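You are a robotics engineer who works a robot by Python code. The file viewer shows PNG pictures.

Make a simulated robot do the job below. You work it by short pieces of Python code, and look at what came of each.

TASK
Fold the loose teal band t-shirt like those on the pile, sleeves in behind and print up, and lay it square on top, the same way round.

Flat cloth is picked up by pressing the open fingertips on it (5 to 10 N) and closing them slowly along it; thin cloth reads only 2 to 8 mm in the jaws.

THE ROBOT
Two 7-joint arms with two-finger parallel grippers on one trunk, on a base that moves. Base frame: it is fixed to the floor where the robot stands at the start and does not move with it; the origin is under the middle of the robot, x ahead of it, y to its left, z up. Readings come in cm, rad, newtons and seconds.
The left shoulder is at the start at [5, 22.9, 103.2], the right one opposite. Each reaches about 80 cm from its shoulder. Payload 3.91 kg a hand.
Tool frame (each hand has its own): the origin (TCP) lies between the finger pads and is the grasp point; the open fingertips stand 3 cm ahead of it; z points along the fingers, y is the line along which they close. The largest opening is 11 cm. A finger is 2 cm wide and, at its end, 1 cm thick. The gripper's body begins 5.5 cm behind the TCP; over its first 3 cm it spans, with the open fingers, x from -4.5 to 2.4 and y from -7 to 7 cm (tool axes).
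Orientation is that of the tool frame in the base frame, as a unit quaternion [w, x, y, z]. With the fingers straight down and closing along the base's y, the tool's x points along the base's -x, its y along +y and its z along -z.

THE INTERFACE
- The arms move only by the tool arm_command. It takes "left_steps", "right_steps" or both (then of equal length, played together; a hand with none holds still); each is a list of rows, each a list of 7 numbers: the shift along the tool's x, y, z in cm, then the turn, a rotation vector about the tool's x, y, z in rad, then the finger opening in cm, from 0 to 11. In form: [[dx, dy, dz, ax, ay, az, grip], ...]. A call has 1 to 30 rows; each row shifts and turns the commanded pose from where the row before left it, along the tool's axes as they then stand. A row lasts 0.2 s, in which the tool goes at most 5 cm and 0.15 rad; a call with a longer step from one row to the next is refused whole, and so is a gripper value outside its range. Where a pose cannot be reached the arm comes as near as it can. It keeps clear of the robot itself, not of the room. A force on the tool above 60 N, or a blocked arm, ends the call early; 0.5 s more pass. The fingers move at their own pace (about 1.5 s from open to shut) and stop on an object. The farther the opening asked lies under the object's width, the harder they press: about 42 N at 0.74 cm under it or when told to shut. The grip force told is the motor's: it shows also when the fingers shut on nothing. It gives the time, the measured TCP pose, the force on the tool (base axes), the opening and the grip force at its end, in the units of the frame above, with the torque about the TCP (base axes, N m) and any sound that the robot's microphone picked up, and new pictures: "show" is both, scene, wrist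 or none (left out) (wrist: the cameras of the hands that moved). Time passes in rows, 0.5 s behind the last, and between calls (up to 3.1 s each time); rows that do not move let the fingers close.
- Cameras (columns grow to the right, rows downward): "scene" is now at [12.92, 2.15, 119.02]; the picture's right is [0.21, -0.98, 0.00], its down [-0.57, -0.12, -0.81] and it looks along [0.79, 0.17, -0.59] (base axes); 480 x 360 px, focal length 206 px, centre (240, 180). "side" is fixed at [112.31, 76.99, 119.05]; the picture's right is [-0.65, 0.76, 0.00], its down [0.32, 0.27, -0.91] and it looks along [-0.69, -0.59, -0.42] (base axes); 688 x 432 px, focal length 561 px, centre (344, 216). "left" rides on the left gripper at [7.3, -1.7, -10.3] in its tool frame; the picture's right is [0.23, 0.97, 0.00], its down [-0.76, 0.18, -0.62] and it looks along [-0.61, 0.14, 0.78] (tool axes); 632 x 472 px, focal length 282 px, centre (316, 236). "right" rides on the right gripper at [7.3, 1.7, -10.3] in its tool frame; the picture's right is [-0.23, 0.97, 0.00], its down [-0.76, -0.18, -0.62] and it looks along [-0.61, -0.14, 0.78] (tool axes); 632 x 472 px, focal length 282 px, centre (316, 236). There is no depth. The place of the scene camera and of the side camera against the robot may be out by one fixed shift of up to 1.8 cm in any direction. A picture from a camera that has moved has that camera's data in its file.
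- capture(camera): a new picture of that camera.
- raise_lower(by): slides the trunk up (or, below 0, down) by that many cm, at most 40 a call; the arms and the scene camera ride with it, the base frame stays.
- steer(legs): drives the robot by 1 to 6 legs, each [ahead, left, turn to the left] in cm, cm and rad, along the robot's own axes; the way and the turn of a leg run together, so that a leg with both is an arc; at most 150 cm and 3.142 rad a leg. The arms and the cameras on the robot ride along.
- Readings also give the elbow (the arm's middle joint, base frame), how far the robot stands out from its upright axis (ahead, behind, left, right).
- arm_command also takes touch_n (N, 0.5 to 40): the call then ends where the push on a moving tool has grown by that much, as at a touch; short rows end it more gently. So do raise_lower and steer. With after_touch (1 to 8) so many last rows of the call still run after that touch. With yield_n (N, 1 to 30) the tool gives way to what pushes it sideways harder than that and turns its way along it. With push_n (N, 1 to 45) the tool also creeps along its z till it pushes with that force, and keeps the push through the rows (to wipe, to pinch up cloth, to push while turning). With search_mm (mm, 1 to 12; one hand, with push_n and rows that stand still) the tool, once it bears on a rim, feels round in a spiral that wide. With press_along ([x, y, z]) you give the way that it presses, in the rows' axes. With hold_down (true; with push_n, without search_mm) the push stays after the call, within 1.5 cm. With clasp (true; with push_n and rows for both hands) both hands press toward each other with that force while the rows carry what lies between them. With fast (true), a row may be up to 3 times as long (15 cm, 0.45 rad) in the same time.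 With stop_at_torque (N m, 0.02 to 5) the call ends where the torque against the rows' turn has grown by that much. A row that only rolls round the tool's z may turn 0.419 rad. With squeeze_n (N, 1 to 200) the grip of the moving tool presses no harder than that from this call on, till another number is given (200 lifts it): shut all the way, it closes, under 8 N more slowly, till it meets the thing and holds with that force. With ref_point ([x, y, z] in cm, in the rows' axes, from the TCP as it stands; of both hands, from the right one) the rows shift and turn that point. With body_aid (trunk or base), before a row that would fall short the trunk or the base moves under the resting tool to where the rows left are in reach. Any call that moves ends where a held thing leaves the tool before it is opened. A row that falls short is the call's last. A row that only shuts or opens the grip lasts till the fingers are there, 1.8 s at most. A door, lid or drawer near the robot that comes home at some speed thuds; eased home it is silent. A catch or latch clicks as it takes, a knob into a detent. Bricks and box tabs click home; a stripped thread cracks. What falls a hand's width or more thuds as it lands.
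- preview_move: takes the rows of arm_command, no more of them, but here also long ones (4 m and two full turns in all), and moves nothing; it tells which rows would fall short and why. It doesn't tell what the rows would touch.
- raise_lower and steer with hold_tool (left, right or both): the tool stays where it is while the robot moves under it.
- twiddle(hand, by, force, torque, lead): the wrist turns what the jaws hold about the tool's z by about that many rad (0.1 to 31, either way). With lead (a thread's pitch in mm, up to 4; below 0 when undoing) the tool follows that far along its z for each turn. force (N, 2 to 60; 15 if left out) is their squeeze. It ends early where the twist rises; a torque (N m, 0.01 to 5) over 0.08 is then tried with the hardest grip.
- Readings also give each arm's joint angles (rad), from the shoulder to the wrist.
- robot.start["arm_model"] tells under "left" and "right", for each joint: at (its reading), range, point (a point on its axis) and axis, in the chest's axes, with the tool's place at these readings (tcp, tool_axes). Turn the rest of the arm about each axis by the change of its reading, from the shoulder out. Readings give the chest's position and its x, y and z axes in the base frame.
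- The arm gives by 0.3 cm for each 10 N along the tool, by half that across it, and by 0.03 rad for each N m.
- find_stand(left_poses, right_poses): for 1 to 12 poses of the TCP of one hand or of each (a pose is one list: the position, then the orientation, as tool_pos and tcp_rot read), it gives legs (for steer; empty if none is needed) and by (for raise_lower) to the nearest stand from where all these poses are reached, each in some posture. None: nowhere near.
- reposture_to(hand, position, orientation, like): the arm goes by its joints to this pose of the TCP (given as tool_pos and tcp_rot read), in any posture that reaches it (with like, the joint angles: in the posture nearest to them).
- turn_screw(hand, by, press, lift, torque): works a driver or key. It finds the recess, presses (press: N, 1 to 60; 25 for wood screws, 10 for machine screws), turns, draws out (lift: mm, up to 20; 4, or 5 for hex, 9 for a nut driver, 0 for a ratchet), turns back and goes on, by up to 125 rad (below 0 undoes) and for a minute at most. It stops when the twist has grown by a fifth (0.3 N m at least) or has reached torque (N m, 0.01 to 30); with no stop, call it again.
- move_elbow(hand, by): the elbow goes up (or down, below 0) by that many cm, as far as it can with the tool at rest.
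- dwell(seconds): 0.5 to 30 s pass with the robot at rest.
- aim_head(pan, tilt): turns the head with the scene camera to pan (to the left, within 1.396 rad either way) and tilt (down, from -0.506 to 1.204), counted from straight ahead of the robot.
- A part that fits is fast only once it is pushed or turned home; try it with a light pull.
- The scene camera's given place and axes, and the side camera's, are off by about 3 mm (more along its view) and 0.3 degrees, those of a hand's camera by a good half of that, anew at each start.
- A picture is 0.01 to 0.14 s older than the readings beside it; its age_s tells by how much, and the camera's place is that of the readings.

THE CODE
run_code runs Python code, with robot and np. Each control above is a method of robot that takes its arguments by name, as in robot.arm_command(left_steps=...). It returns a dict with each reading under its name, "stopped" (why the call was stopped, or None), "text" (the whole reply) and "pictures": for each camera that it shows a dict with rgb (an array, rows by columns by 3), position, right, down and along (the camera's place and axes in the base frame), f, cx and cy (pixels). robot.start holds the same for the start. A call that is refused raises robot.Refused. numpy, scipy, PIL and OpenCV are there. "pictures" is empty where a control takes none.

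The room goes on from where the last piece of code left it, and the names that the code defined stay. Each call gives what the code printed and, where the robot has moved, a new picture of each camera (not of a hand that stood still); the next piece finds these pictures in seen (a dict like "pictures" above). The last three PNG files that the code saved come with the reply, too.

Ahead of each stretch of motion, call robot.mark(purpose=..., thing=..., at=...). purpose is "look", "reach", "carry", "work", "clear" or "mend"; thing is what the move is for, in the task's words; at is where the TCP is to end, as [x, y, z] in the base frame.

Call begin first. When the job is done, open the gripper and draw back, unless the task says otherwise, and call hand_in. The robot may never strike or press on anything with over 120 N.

Request:
begin()

```text
The code runs in /workdir/runs/start0.
time_s: 0.0
left_tool_pos: [36.8, 38.53, 101.5]
left_tcp_rot: [-0.002, 0.004, 1.0, 0.0]
left_force: [0.0, 0.0, 0.0]
left_ft_torque: [0.0, 0.0, 0.0]
left_opening: 11.0
left_gripper_force: 0.0
left_joint angles: [-0.176, 2.035, 0.436, 1.869, 2.079, -1.648, 0.454]
left_elbow: [9.31, 50.18, 117.29]
right_tool_pos: [41.46, -3.38, 105.59]
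right_tcp_rot: [-0.001, 0.001, 1.0, 0.0]
right_force: [0.0, 0.0, 0.0]
right_ft_torque: [0.0, 0.0, 0.0]
right_opening: 11.0
right_gripper_force: 0.0
right_joint angles: [2.15, 0.321, -1.637, 1.539, -1.021, 1.705, -1.902]
right_elbow: [30.2, -30.79, 119.6]
trunk travel left (down, up): [-25.2, 25.1]
robot x, y, heading: [-0.31, -0.05, -0.001]
stands out: [46.0, 30.0, 57.0, 36.0]
chest position: [0.0, -0.0, 103.18]
chest axes: [[1.0, 0.0, 0.0], [0.0, 1.0, 0.0], [0.0, 0.0, 1.0]]
head pan, tilt: [0.213, 0.627]
at 0 s; pictures: scene, right, left, side
```

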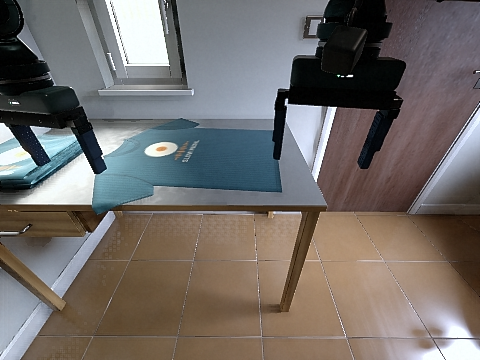

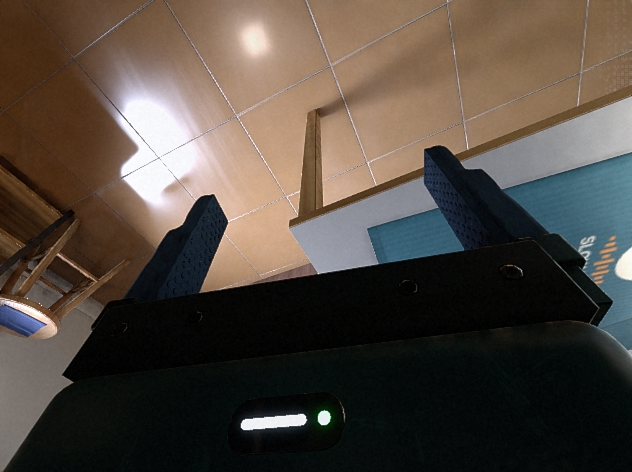

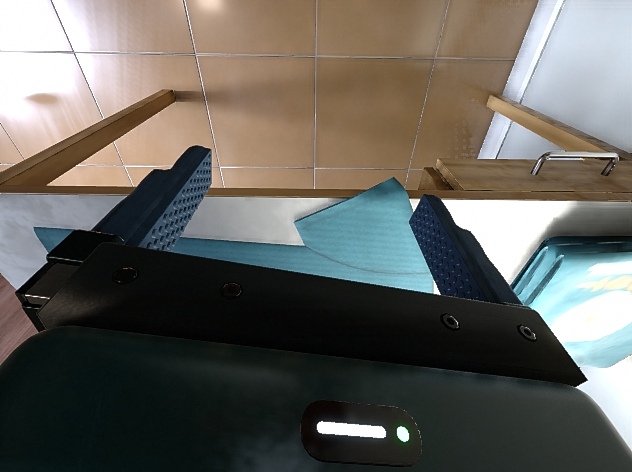

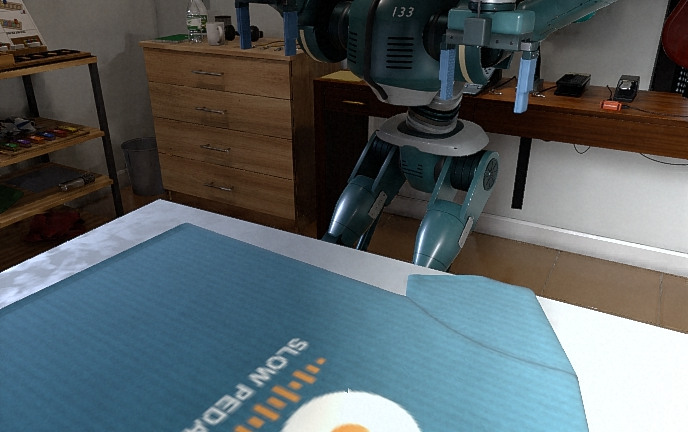

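```python
from PIL import Image
import cv2
S=robot.start
print(S.keys())
for k,p in S['pictures'].items():
    print(k,{a:(np.round(b,3).tolist() if a!='rgb' else b.shape) for a,b in p.items() if a!='text' and not isinstance(b,str)})
print(S['arm_model'])
def save(p,name,sc=2,crop=None):
    im=p['rgb'] if isinstance(p,dict) else p
    im=np.asarray(im)
    if crop: im=im[crop[1]:crop[3],crop[0]:crop[2]]
    Image.fromarray(im).resize((int(im.shape[1]*sc),int(im.shape[0]*sc)),Image.LANCZOS).save(name)
save(S['pictures']['scene'],'a.png',4,(0,80,340,260))
save(S['pictures']['left'],'b.png',2)
```

```text
dict_keys(['stopped', 'text', 'time_s', 'left_tool_pos', 'left_tcp_rot', 'left_force', 'left_ft_torque', 'left_opening', 'left_gripper_force', 'left_joint angles', 'left_elbow', 'right_tool_pos', 'right_tcp_rot', 'right_force', 'right_ft_torque', 'right_opening', 'right_gripper_force', 'right_joint angles', 'right_elbow', 'trunk travel left (down, up)', 'robot x, y, heading', 'stands out', 'chest position', 'chest axes', 'head pan, tilt', 'pictures', 'arm_model'])
scene {'position': [12.92, 2.15, 119.02], 'right': [0.21, -0.978, 0.0], 'down': [-0.573, -0.123, -0.81], 'along': [0.792, 0.171, -0.586], 'f': 205.9, 'cx': 240.0, 'cy': 180.0, 'age_s': 0.038, 'rgb': (360, 480, 3)}
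right {'position': [34.29, -1.73, 115.98], 'right': [0.228, 0.974, -0.001], 'down': [0.763, -0.178, 0.621], 'along': [0.605, -0.142, -0.784], 'f': 281.8, 'cx': 316.0, 'cy': 236.0, 'age_s': 0.019, 'rgb': (472, 632, 3)}
left {'position': [29.58, 36.8, 111.87], 'right': [-0.22, 0.976, 0.001], 'down': [0.765, 0.172, 0.62], 'along': [0.605, 0.137, -0.785], 'f': 281.8, 'cx': 316.0, 'cy': 236.0, 'age_s': 0.042, 'rgb': (472, 632, 3)}
side {'position': [112.31, 76.99, 119.05], 'right': [-0.654, 0.757, 0.0], 'down': [0.316, 0.273, -0.909], 'along': [-0.688, -0.594, -0.418], 'f': 561.1, 'cx': 344.0, 'cy': 216.0, 'age_s': 0.095, 'rgb': (432, 688, 3)}
{'left': {'at': [-0.17575, 2.0354, 0.43598, 1.86942, 2.07956, -1.64742, 0.45291], 'range': [[-1.15192, 2.96706], [-0.40143, 2.56563], [-2.56563, 2.56563], [0.03491, 2.51327], [-2.86234, 2.86234], [-2.00713, 2.00713], [-3.00197, 3.00197]], 'point': [[5.0, 16.46, 0.0], [5.0, 22.9, 0.0], [5.73, 31.21, 4.1], [9.35, 50.23, 14.1], [18.63, 47.57, 15.78], [36.85, 38.52, 17.3], [36.83, 38.52, 11.8]], 'axis': [[0.0, -1.0, 0.0], [0.9846, 0.0, -0.1748], [-0.0783, -0.894, -0.4412], [0.2742, 0.4062, -0.8717], [-0.893, 0.4438, -0.0741], [-0.4452, -0.8954, 0.0015], [0.0029, 0.0002, 1.0]], 'slides': [False, False, False, False, False, False, False], 'tcp': [36.79, 38.51, -1.7], 'tool_axes': [[-1.0, 0.0084, 0.0029], [0.0084, 1.0, -0.0002], [-0.0029, -0.0002, -1.0]]}, 'right': {'at': [2.15112, 0.32062, -1.63729, 1.53903, -1.02102, 1.70519, -1.90223], 'range': [[-1.15192, 2.96706], [-0.40143, 2.56563], [-2.56563, 2.56563], [0.03491, 2.51327], [-2.86234, 2.86234], [-2.00713, 2.00713], [-3.00197, 3.00197]], 'point': [[5.0, -16.46, 0.0], [5.0, -22.9, 0.0], [12.38, -25.83, 4.84], [30.2, -30.78, 16.36], [34.89, -22.48, 18.68], [41.51, -3.37, 21.4], [41.5, -3.37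, 15.9]], 'axis': [[0.0, -1.0, 0.0], [0.5482, 0.0, -0.8363], [0.7937, -0.3151, 0.5203], [-0.5295, 0.063, 0.846], [0.3245, 0.9364, 0.1334], [-0.945, 0.3272, 0.0018], [-0.0019, 0.0, -1.0]], 'slides': [False, False, False, False, False, False, False], 'tcp': [41.47, -3.37, 2.4], 'tool_axes': [[-1.0, 0.0019, 0.0019], [0.0019, 1.0, 0.0], [-0.0019, 0.0, -1.0]]}}
at 0 s; pictures: a.png, b.png
```

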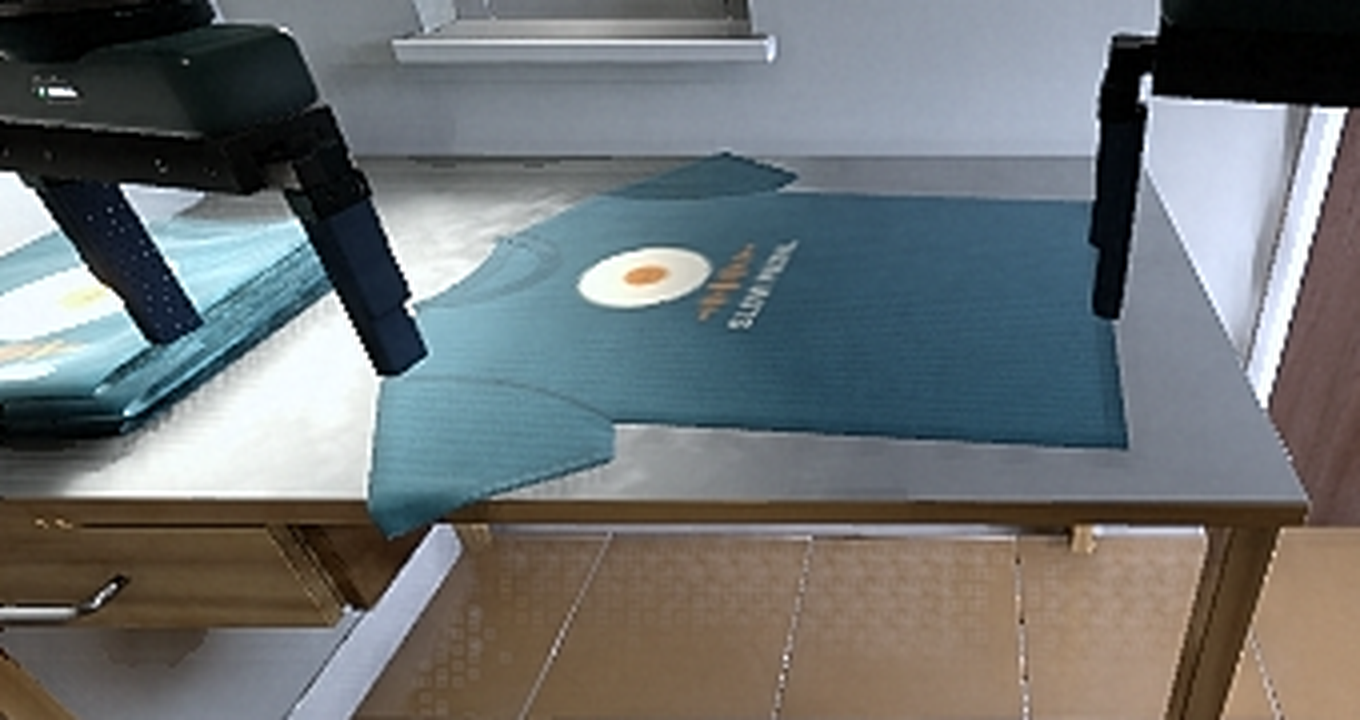

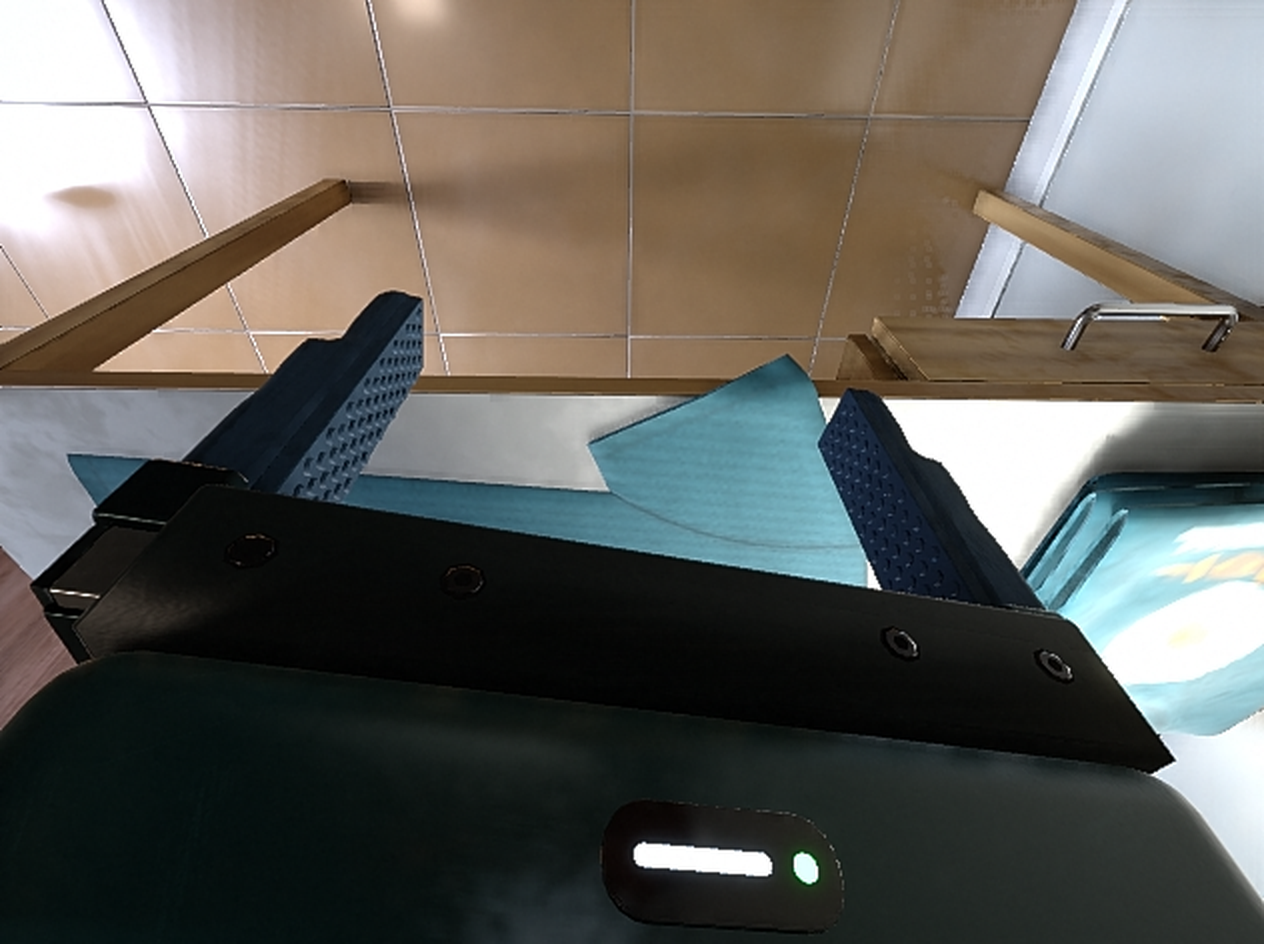

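```python
def ray(p,u,v):
    d=np.array(p['along'])+np.array(p['right'])*(u-p['cx'])/p['f']+np.array(p['down'])*(v-p['cy'])/p['f']
    return np.array(p['position'],float),d/np.linalg.norm(d)
def tri(obs):
    A=np.zeros((3,3));b=np.zeros(3)
    for p,u,v in obs:
        o,d=ray(p,u,v);M=np.eye(3)-np.outer(d,d);A+=M;b+=M@o
    x=np.linalg.solve(A,b)
    res=[np.linalg.norm((np.eye(3)-np.outer(ray(p,u,v)[1],ray(p,u,v)[1]))@(x-ray(p,u,v)[0])) for p,u,v in obs]
    return np.round(x,2),np.round(res,2)
def onz(p,u,v,z):
    o,d=ray(p,u,v);return o+d*(z-o[2])/d[2]
def proj(p,X):
    r=np.array(X,float)-np.array(p['position']);a=r@np.array(p['along'])
    return np.array([p['cx']+p['f']*(r@np.array(p['right']))/a,p['cy']+p['f']*(r@np.array(p['down']))/a])
P=S['pictures']
print(tri([(P['scene'],282,192),(P['side'],187,223),(P['right'],367,228),(P['left'],34,228)]))
print(tri([(P['right'],367,228),(P['left'],34,228)]))
print(tri([(P['scene'],327,205.5),(P['side'],159,199),(P['right'],289,226)]))
print(tri([(P['scene'],153.3,194.5),(P['side'],409,275),(P['left'],294.5,221.5)]))
print(tri([(P['scene'],153.3,185.7),(P['side'],406,296),(P['left'],305,246)]))
def topview(p,z,x0,x1,y0,y1,sc=8):
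    # image: up = +x, left = +y
    H=int((x1-x0)*sc);W=int((y1-y0)*sc)
    xs=x1-(np.arange(H)+.5)/sc; ys=y1-(np.arange(W)+.5)/sc
    X,Y=np.meshgrid(xs,ys,indexing='ij')
    R=np.stack([X,Y,np.full_like(X,z)],-1)-np.array(p['position'])
    a=R@np.array(p['along'])
    u=p['cx']+p['f']*(R@np.array(p['right']))/a; v=p['cy']+p['f']*(R@np.array(p['down']))/a
    u[a<=0]=-10
    im=cv2.remap(np.ascontiguousarray(p['rgb']),(u-.5).astype(np.float32),(v-.5).astype(np.float32),cv2.INTER_CUBIC)
    return im
def grid(im,x0,x1,y0,y1,sc=8,step=10):
    im=im.copy()
    for x in np.arange(np.ceil(x0/step)*step,x1,step):
        r=int((x1-x)*sc);im[r,::4]=(255,255,0);cv2.putText(im,'%d'%x,(2,r-2),0,.45,(255,0,0),1)
    for y in np.arange(np.ceil(y0/step)*step,y1,step):
        c=min(int((y1-y)*sc),im.shape[1]-1);im[::4,c]=(255,255,0);cv2.putText(im,'%d'%y,(c+2,12),0,.45,(255,0,0),1)
    return im
def tv(p,z,box,name,sc=8,step=10):
    Image.fromarray(grid(topview(p,z,*box,sc),*box,sc,step)).save(name)
```

```text
(array([64.32,  0.11, 77.74]), array([0.61, 0.17, 0.2 , 0.58]))
(array([64.52,  0.15, 77.05]), array([0.07, 0.07]))
(array([ 61.19, -13.03,  77.73]), array([0.39, 0.19, 0.55]))
(array([54.29, 38.8 , 78.12]), array([0.73, 0.21, 0.57]))
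(array([58.69, 41.38, 77.87]), array([0.61, 0.22, 0.45]))
at 0 s; pictures: none, as the robot has not moved
```

```python
box=(35,135,-25,125)
tv(P['scene'],77.8,box,'a.png')
tv(P['left'],77.3,box,'b.png')
tv(P['side'],77.8,box,'c.png')
```

```text
at 0 s; pictures: a.png, b.png, c.png
```

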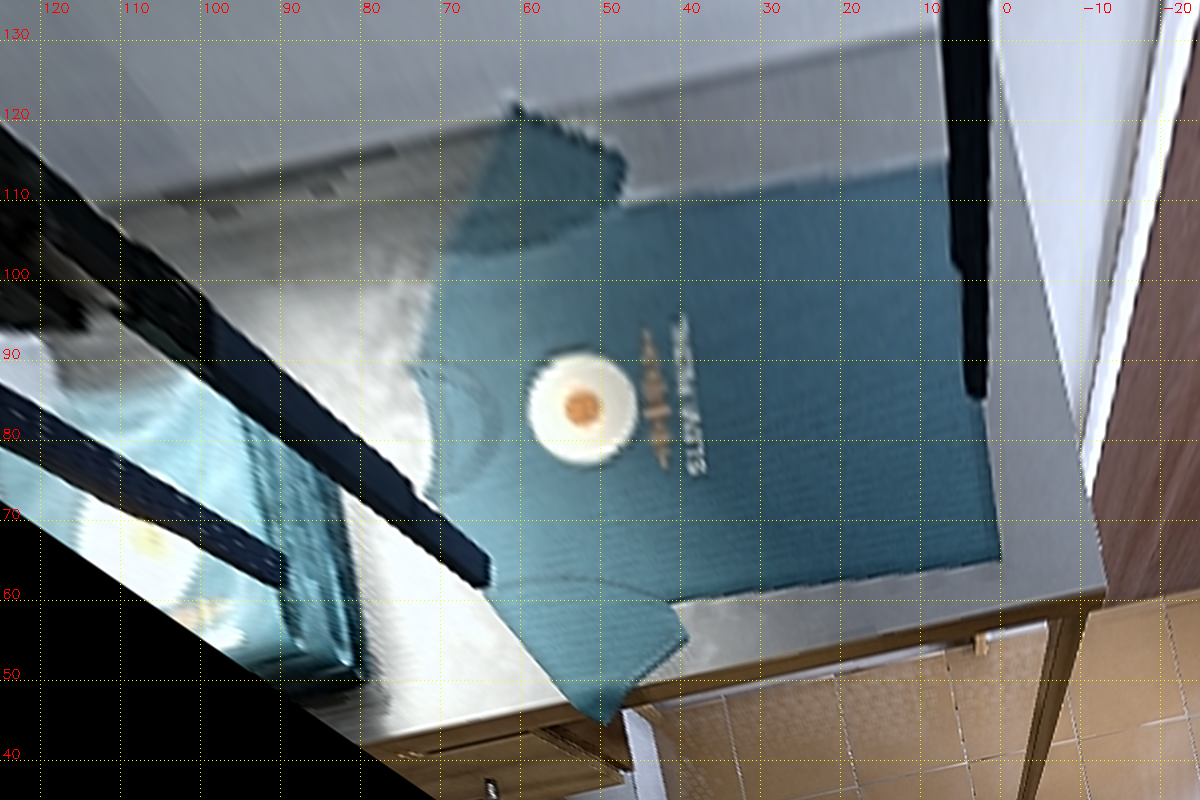

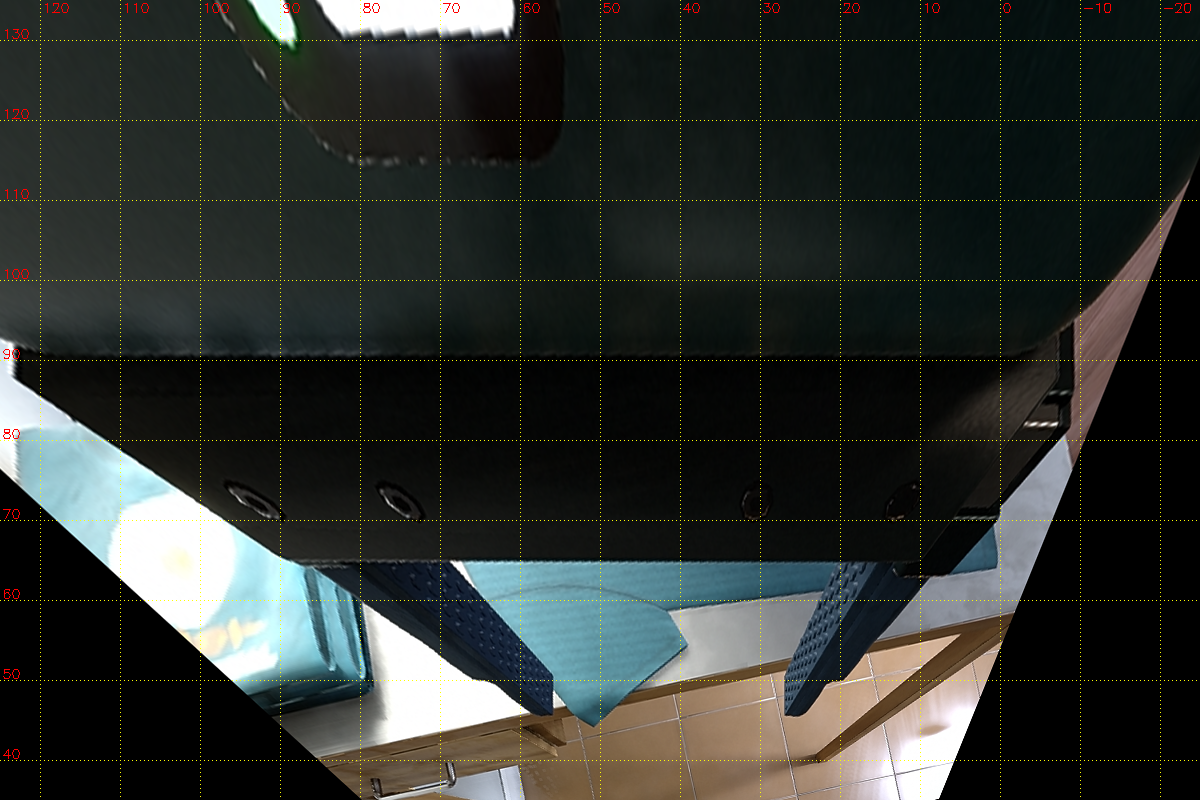

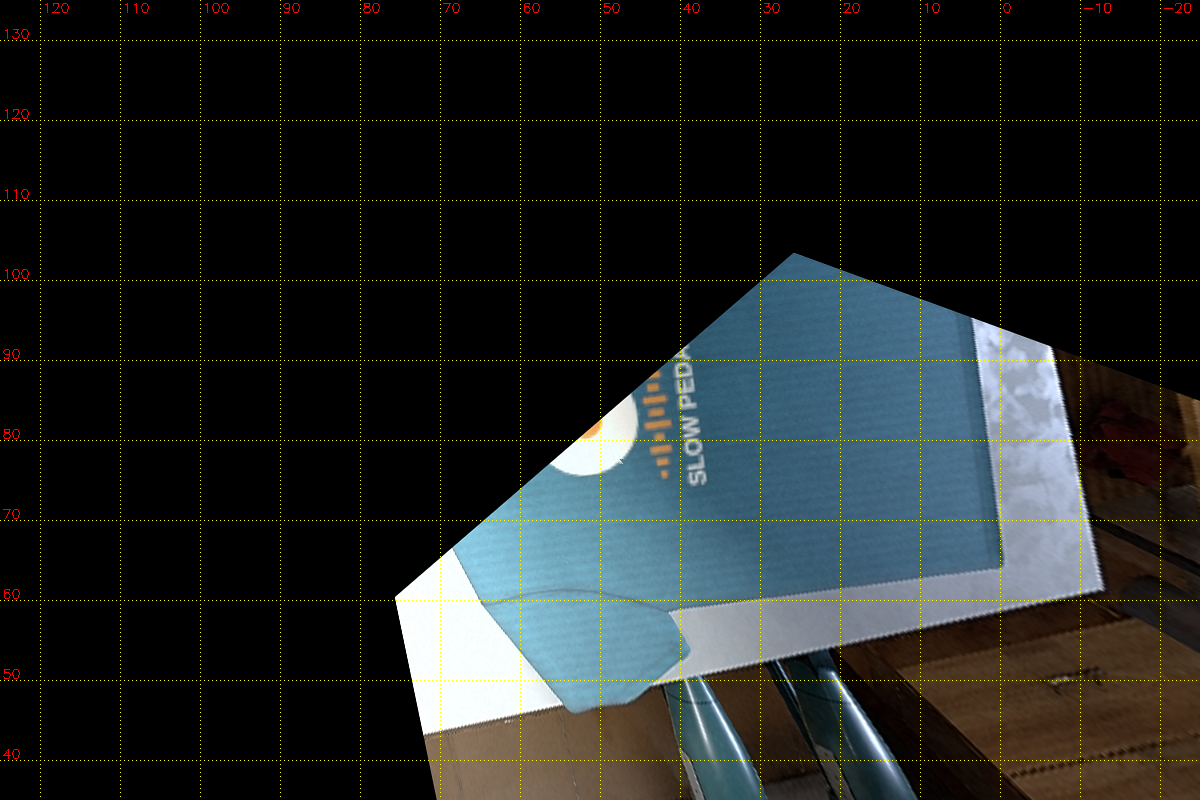

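```python
print(tri([(P['scene'],21.5,154.3),(P['left'],594,317.5)]))
save(P['side'],'a.png',3,(280,0,688,300))
save(P['left'],'b.png',7,(490,215,632,385))
save(P['scene'],'c.png',10,(0,115,110,200))
```

```text
(array([56.33, 86.18, 85.79]), array([0.51, 0.51]))
at 0 s; pictures: a.png, b.png, c.png
```

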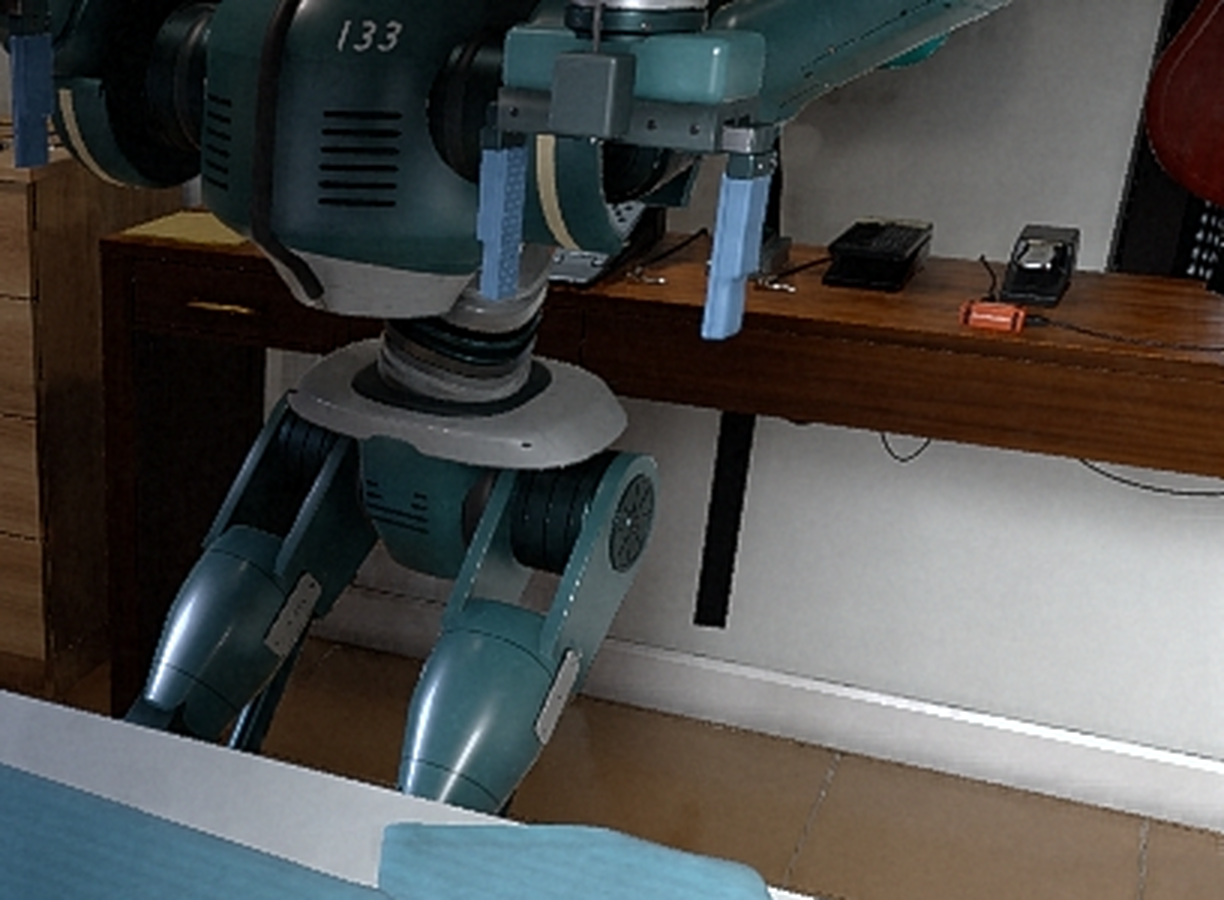

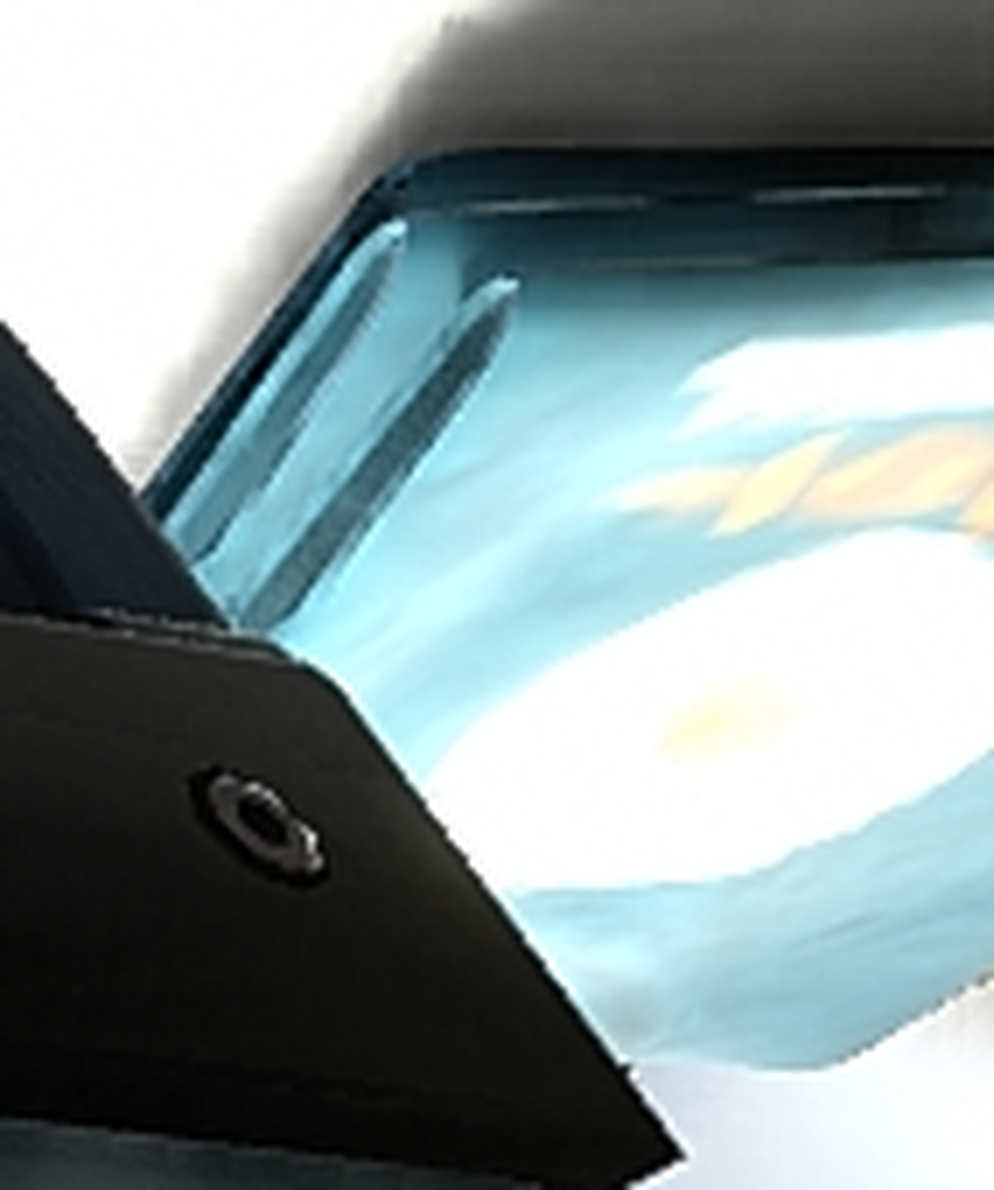

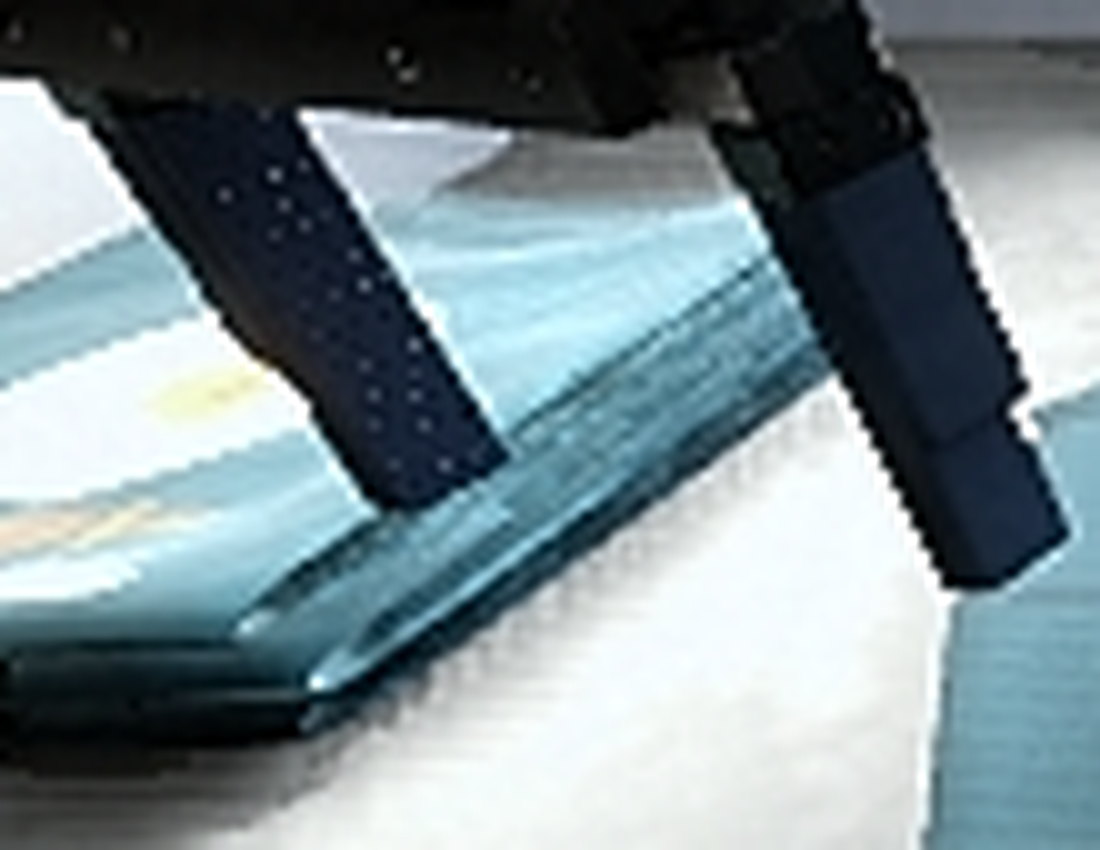

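```python
def ony(p,u,v,y):
    o,d=ray(p,u,v);return np.round(o+d*(y-o[1])/d[1],1)
sd=P['side']
print('hip',ony(sd,490,174,19),'thigh',ony(sd,440,205,13),ony(sd,425,240,13),ony(sd,422,265,13))
print('chest',ony(sd,368,60,0),ony(sd,385,100,0),'skirt',ony(sd,400,143,0))
TH=0.21
ea=np.array([np.cos(TH),np.sin(TH),0]);eb=np.array([-np.sin(TH),np.cos(TH),0]);ez=np.array([0,0,1.])
def ab(X): X=np.array(X,float);return np.array([X@ea,X@eb,X[2]])
def xy(a,b,z): return a*ea+b*eb+z*ez
L=P['left']
for uv in [(20,195),(200,197),(300,198),(470,200),(620,201)]: print(np.round(ab(onz(L,*uv,77.2)),1))
print('drawer', [np.round(ab(o+d*((57.5-o@ea)/(d@ea))),1) for o,d in [ray(L,437,160),ray(L,462,190)]])
print('legs', np.round(ab(onz(L,170,95,0)),1),np.round(ab(onz(L,492,100,0)),1),'wall',np.round(ab(onz(L,505,80,0)),1))
```

```text
hip [-10.1  19.   70.5] thigh [ 2.6 13.  64.6] [ 8.3 13.  57.3] [ 8.9 13.  50.6]
chest [15.3  0.  99.1] [ 8.7  0.  89.3] skirt [ 1.9  0.  77.4]
[ 57.1 -11.5  77.2]
[57.2 13.7 77.2]
[57.2 27.8 77.2]
[57.2 52.  77.2]
[57.1 73.5 77.2]
drawer [array([57.5, 52.3, 62.6]), array([57.5, 52.4, 73.8])]
legs [ 60.5 -22.7   0. ] [60.8 94.7  0. ] wall [54.3 96.7  0. ]
at 0 s; pictures: none, as the robot has not moved
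```

```python
def brief(r):
    print('stopped',r['stopped'],'t',r['time_s'])
    for h in('left','right'):
        print(h,'ab',np.round(ab(r[h+'_tool_pos']),2),'F',r[h+'_force'],'open',r[h+'_opening'],'gf',r[h+'_gripper_force'],'elbow',np.round(ab(r[h+'_elbow']),1),'q',r[h+'_joint angles'])
    x,y,hh=r['robot x, y, heading'];print('base ab',np.round(ab([x,y,0])[:2],1),hh,'chest z',r['chest position'][2],'out',r['stands out'])
goal=xy(35,19,0)[:2]-np.array([-0.31,-0.05])
th=TH+0.001;c,s=np.cos(th/2-0.001),np.sin(th/2-0.001)
leg=np.array([[c,s],[-s,c]])@goal/np.sinc(th/2/np.pi)
robot.mark(purpose='reach',thing='loose teal t-shirt',at=xy(72,57,101.5).round(1).tolist())
R=robot.steer(legs=[[float(leg[0]),float(leg[1]),th]]);brief(R)
P1=R['pictures']['scene']
robot.mark(purpose='look',thing='pile of folded t-shirts',at=R['left_tool_pos'])
R=robot.aim_head(pan=0.85,tilt=0.62);brief(R)
P2=R['pictures']['scene']
save(P1,'a.png',2);save(P2,'b.png',3)
```

```text
stopped None t 2.9
left ab [ 71.84  58.11 101.46] F [0.4, -0.1, -0.2] open 11.0 gf 0.0 elbow [ 44.3  69.6 117.3] q [-0.176, 2.035, 0.436, 1.869, 2.079, -1.648, 0.454]
right ab [ 76.85  16.27 105.58] F [-0.2, -0.2, -0.3] open 11.0 gf 0.0 elbow [ 65.8 -11.3 119.6] q [2.15, 0.321, -1.637, 1.539, -1.021, 1.705, -1.902]
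base ab [35.2 19.4] 0.217 chest z 103.19 out [46.0, 30.0, 57.0, 36.0]
stopped None t 4.3
left ab [ 71.86  58.12 101.48] F [0.2, 0.1, -0.1] open 11.0 gf 0.0 elbow [ 44.4  69.6 117.3] q [-0.176, 2.035, 0.436, 1.869, 2.079, -1.648, 0.454]
right ab [ 76.88  16.27 105.59] F [-0.2, -0.2, -0.3] open 11.0 gf 0.1 elbow [ 65.8 -11.3 119.6] q [2.15, 0.321, -1.637, 1.539, -1.021, 1.705, -1.902]
base ab [35.3 19.4] 0.217 chest z 103.19 out [46.0, 30.0, 57.0, 36.0]
at 4 s; pictures: scene, right, left, side, a.png, b.png
```

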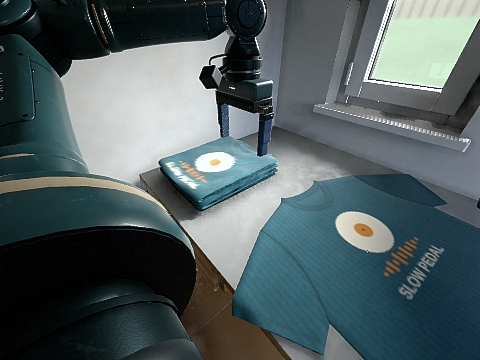

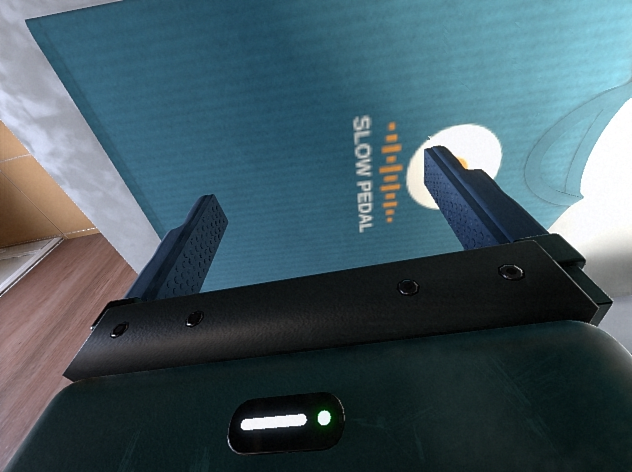

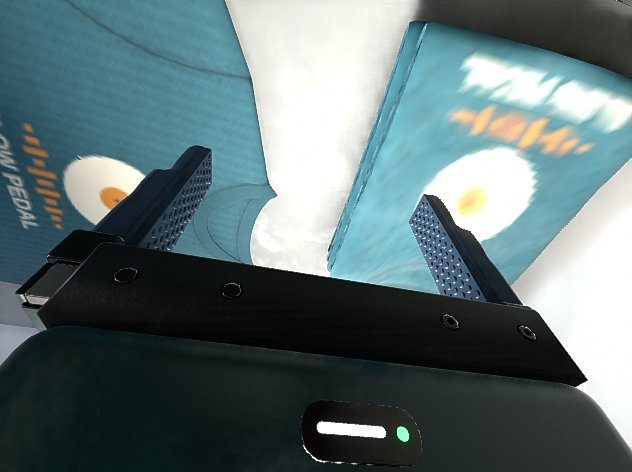

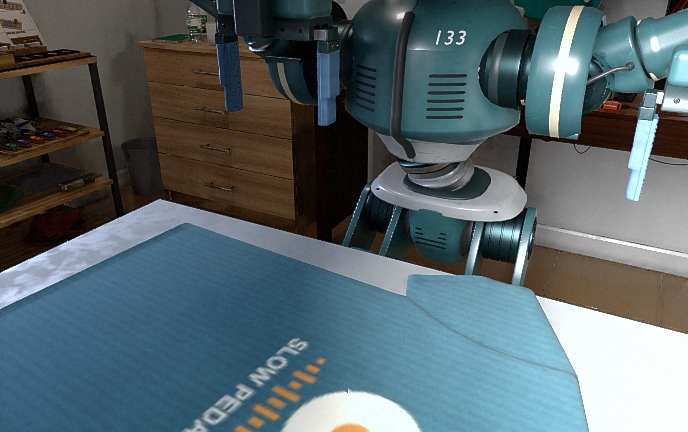

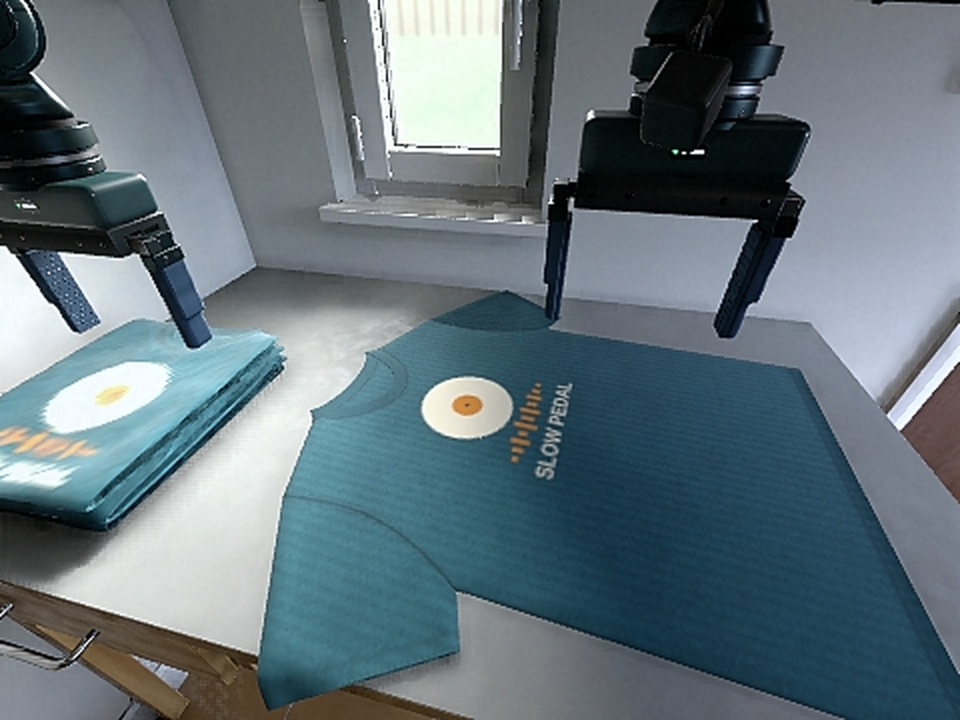

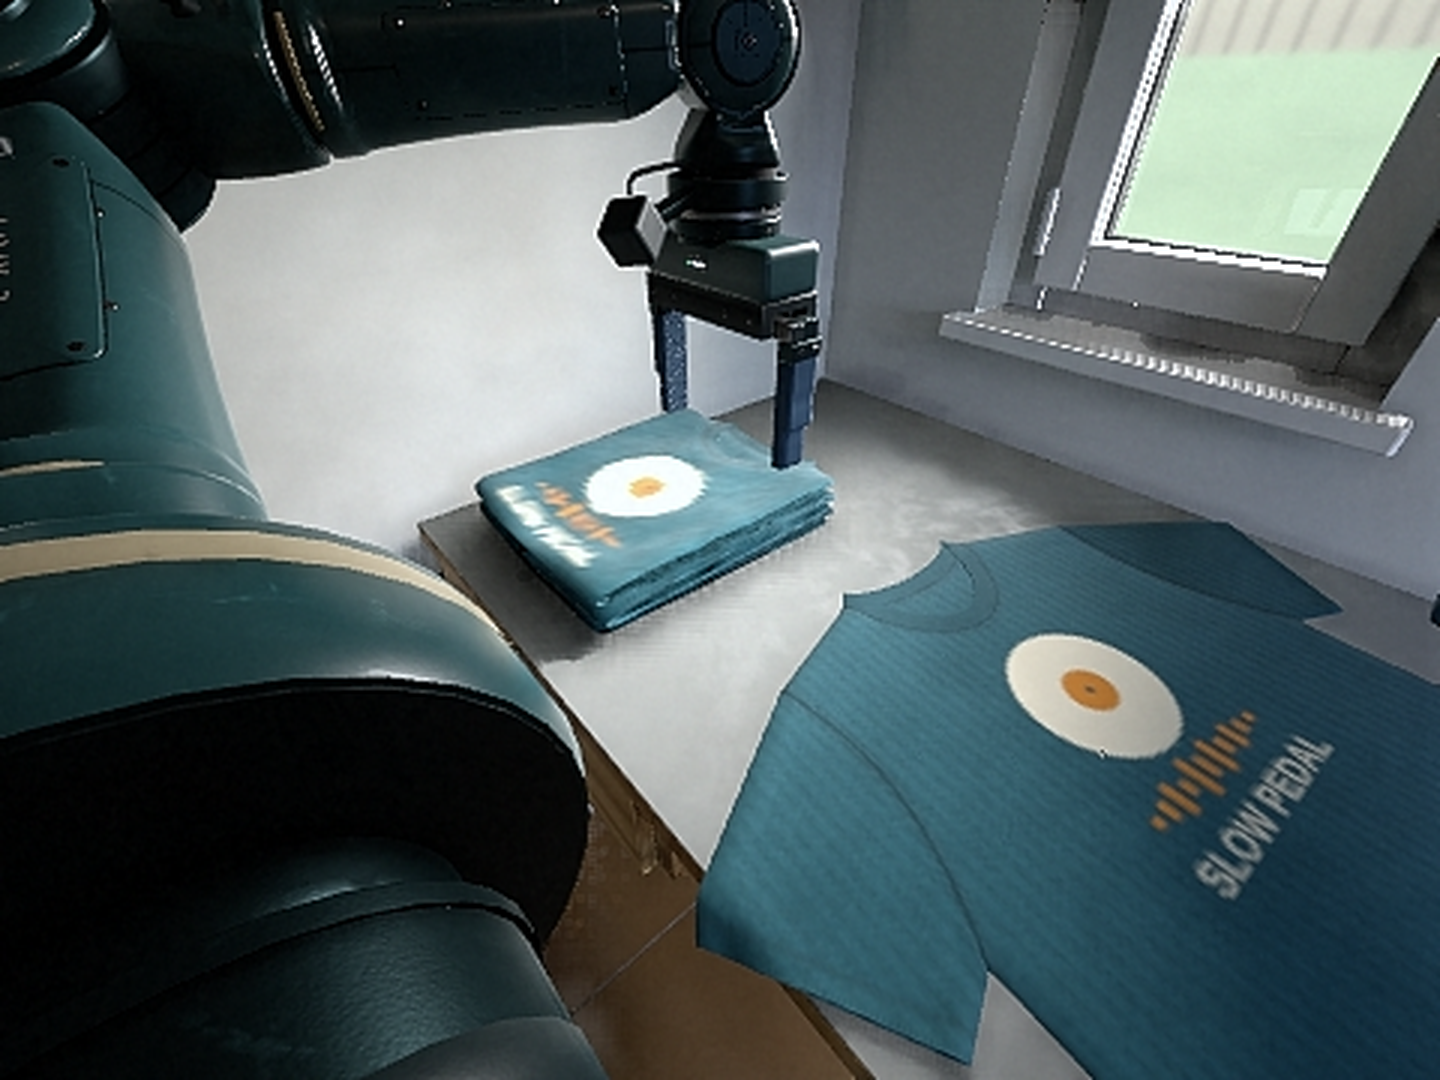

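```python
L1=seen['left'];R1=seen['right'];Sc1=seen['scene'];Sd1=seen['side']
def toab(p):
    q=dict(p)
    for k in('position','right','down','along'): q[k]=ab(p[k])
    return q
def tva(p,z,box,name,sc=8,step=10): tv(toab(p),z,box,name,sc,step)
print('pile print',[ (ab(a),b) for a,b in [tri([(P2,215.3,162.3),(L1,470,201),(P['left'],594,317.5),(P1,56,197.5),(P['scene'],21.5,154.3)])]])
print('pile print L',[ (ab(a),b) for a,b in [tri([(L1,470,201),(P['left'],594,317.5)])]])
print('shirt print',[ (ab(a),b) for a,b in [tri([(P2,363.3,229.7),(L1,112.5,197.5),(P1,233.5,202.3)])]])
print('neck',[ (ab(a),b) for a,b in [tri([(P2,281,198),(L1,277,195.5),(R1,583.5,197))])]] if False else '')
```

```text
Traceback (most recent call last):
  File "code7", line 11
    print('neck',[ (ab(a),b) for a,b in [tri([(P2,281,198),(L1,277,195.5),(R1,583.5,197))])]] if False else '')
                                                                                        ^
SyntaxError: closing parenthesis ')' does not match opening parenthesis '['
at 4 s; pictures: none, as the robot has not moved
```

```python
L1=seen['left'];R1=seen['right'];Sc1=seen['scene'];Sd1=seen['side']
def toab(p):
    q=dict(p)
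    for k in('position','right','down','along'): q[k]=ab(p[k])
    return q
def tva(p,z,box,name,sc=8,step=10): tv(toab(p),z,box,name,sc,step)
def tab(obs): a,b=tri(obs);return np.round(ab(a),2),b
print('pile print',tab([(P2,215.3,162.3),(L1,470,201),(P['left'],594,317.5),(P1,56,197.5),(P['scene'],21.5,154.3)]))
print('pile print L',tab([(L1,470,201),(P['left'],594,317.5)]))
print('shirt print',tab([(P2,363.3,229.7),(L1,112.5,197.5),(P1,233.5,202.3)]))
print('neck',tab([(P2,281,198),(L1,277,195.5),(R1,583.5,197)]),tab([(L1,277,195.5),(R1,583.5,197)]))
tva(P2,83,(52,112,55,105),'a.png',16,5)
tva(L1,83,(52,112,55,105),'b.png',16,5)
tva(P1,77.8,(45,135,-30,75),'c.png',10,5)
```

```text
pile print (array([77.91, 78.25, 83.02]), array([0.49, 0.33, 0.88, 0.33, 0.44]))
pile print L (array([77.99, 79.1 , 81.93]), array([0.08, 0.08]))
shirt print (array([91.15, 33.28, 78.47]), array([0.41, 0.83, 0.42]))
neck (array([93.34, 55.73, 74.39]), array([3.96, 5.25, 8.49])) (array([94.65, 54.23, 74.9 ]), array([6.76, 6.76]))
Traceback (most recent call last):
  File "code8", line 15, in <module>
    tva(P1,77.8,(45,135,-30,75),'c.png',10,5)
    ~~~^^^^^^^^^^^^^^^^^^^^^^^^^^^^^^^^^^^^^^
  File "code8", line 7, in tva
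    def tva(p,z,box,name,sc=8,step=10): tv(toab(p),z,box,name,sc,step)
                                        ~~^^^^^^^^^^^^^^^^^^^^^^^^^^^^
  File "code2", line 42, in tv
    Image.fromarray(grid(topview(p,z,*box,sc),*box,sc,step)).save(name)
                    ~~~~^^^^^^^^^^^^^^^^^^^^^^^^^^^^^^^^^^^
  File "code2", line 37, in grid
    r=int((x1-x)*sc);im[r,::4]=(255,255,0);cv2.putText(im,'%d'%x,(2,r-2),0,.45,(255,0,0),1)
                     ~~^^^^^^^
IndexError: index 900 is out of bounds for axis 0 with size 900
at 4 s; pictures: a.png, b.png
```

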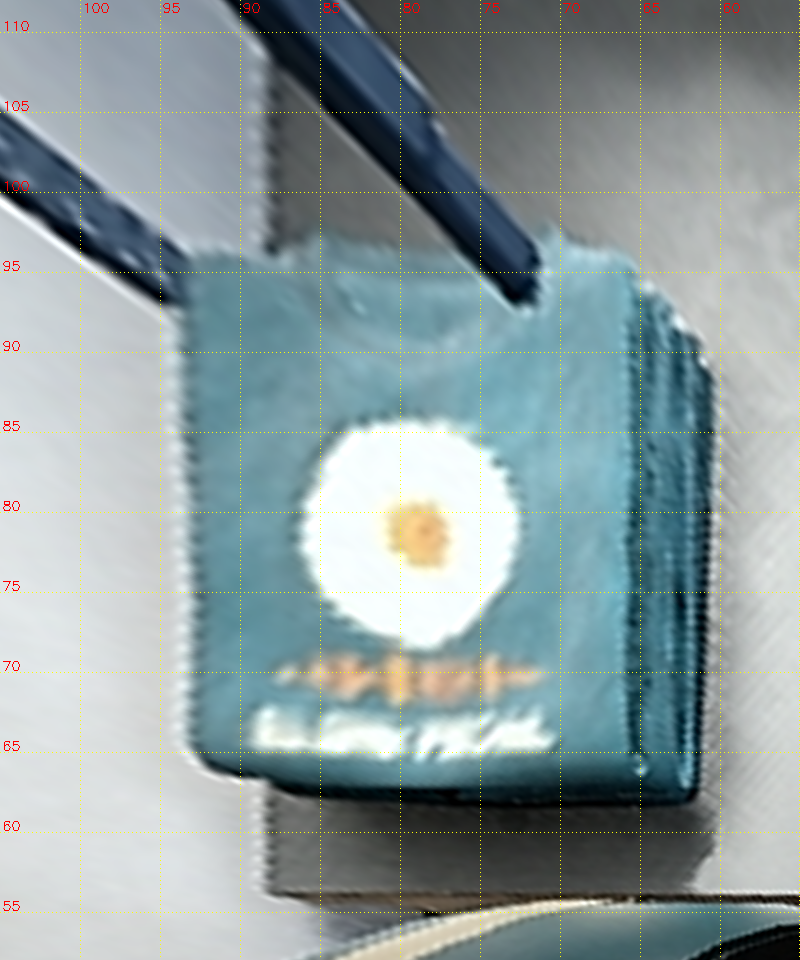

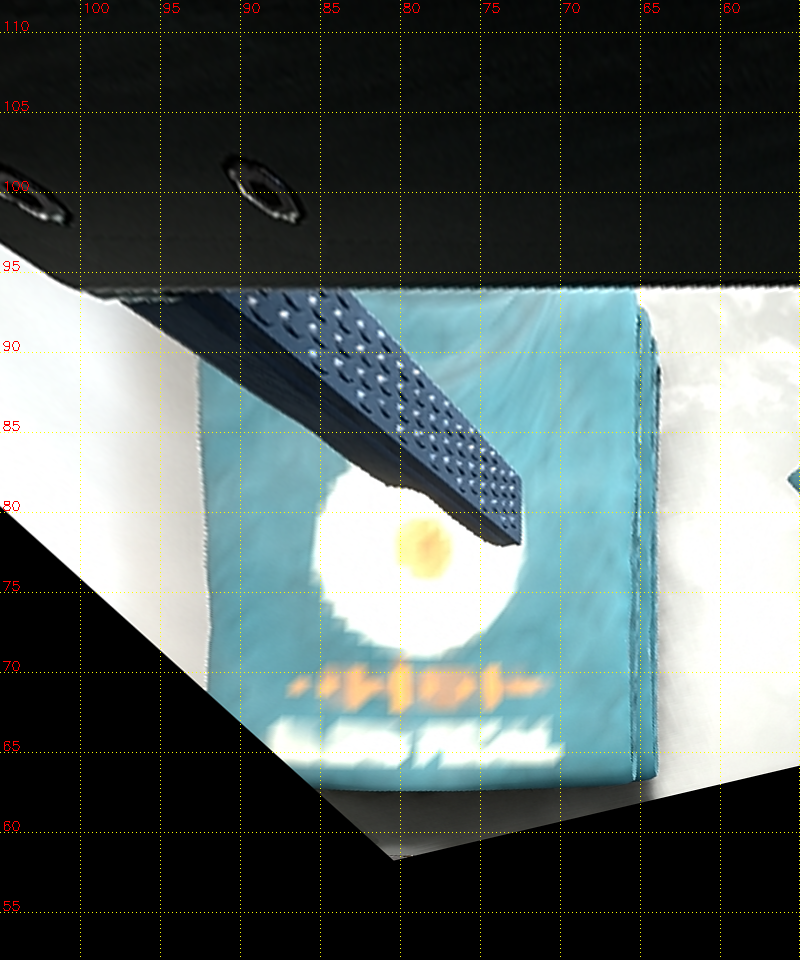

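```python
def grid(im,x0,x1,y0,y1,sc=8,step=10):
    im=im.copy()
    for x in np.arange(np.ceil(x0/step)*step,x1,step):
        r=min(int((x1-x)*sc),im.shape[0]-1);im[r,::6]=(255,255,0);cv2.putText(im,'%d'%x,(2,r-2),0,.45,(255,0,0),1)
    for y in np.arange(np.ceil(y0/step)*step,y1,step):
        c=min(int((y1-y)*sc),im.shape[1]-1);im[::6,c]=(255,255,0);cv2.putText(im,'%d'%y,(c+2,12),0,.45,(255,0,0),1)
    return im
tva(P1,77.9,(50,135,-30,70),'a.png',12,5)
tva(R1,77.3,(50,135,-30,70),'b.png',12,5)
tva(L1,77.3,(55,110,20,100),'c.png',12,5)
```

```text
at 4 s; pictures: a.png, b.png, c.png
```

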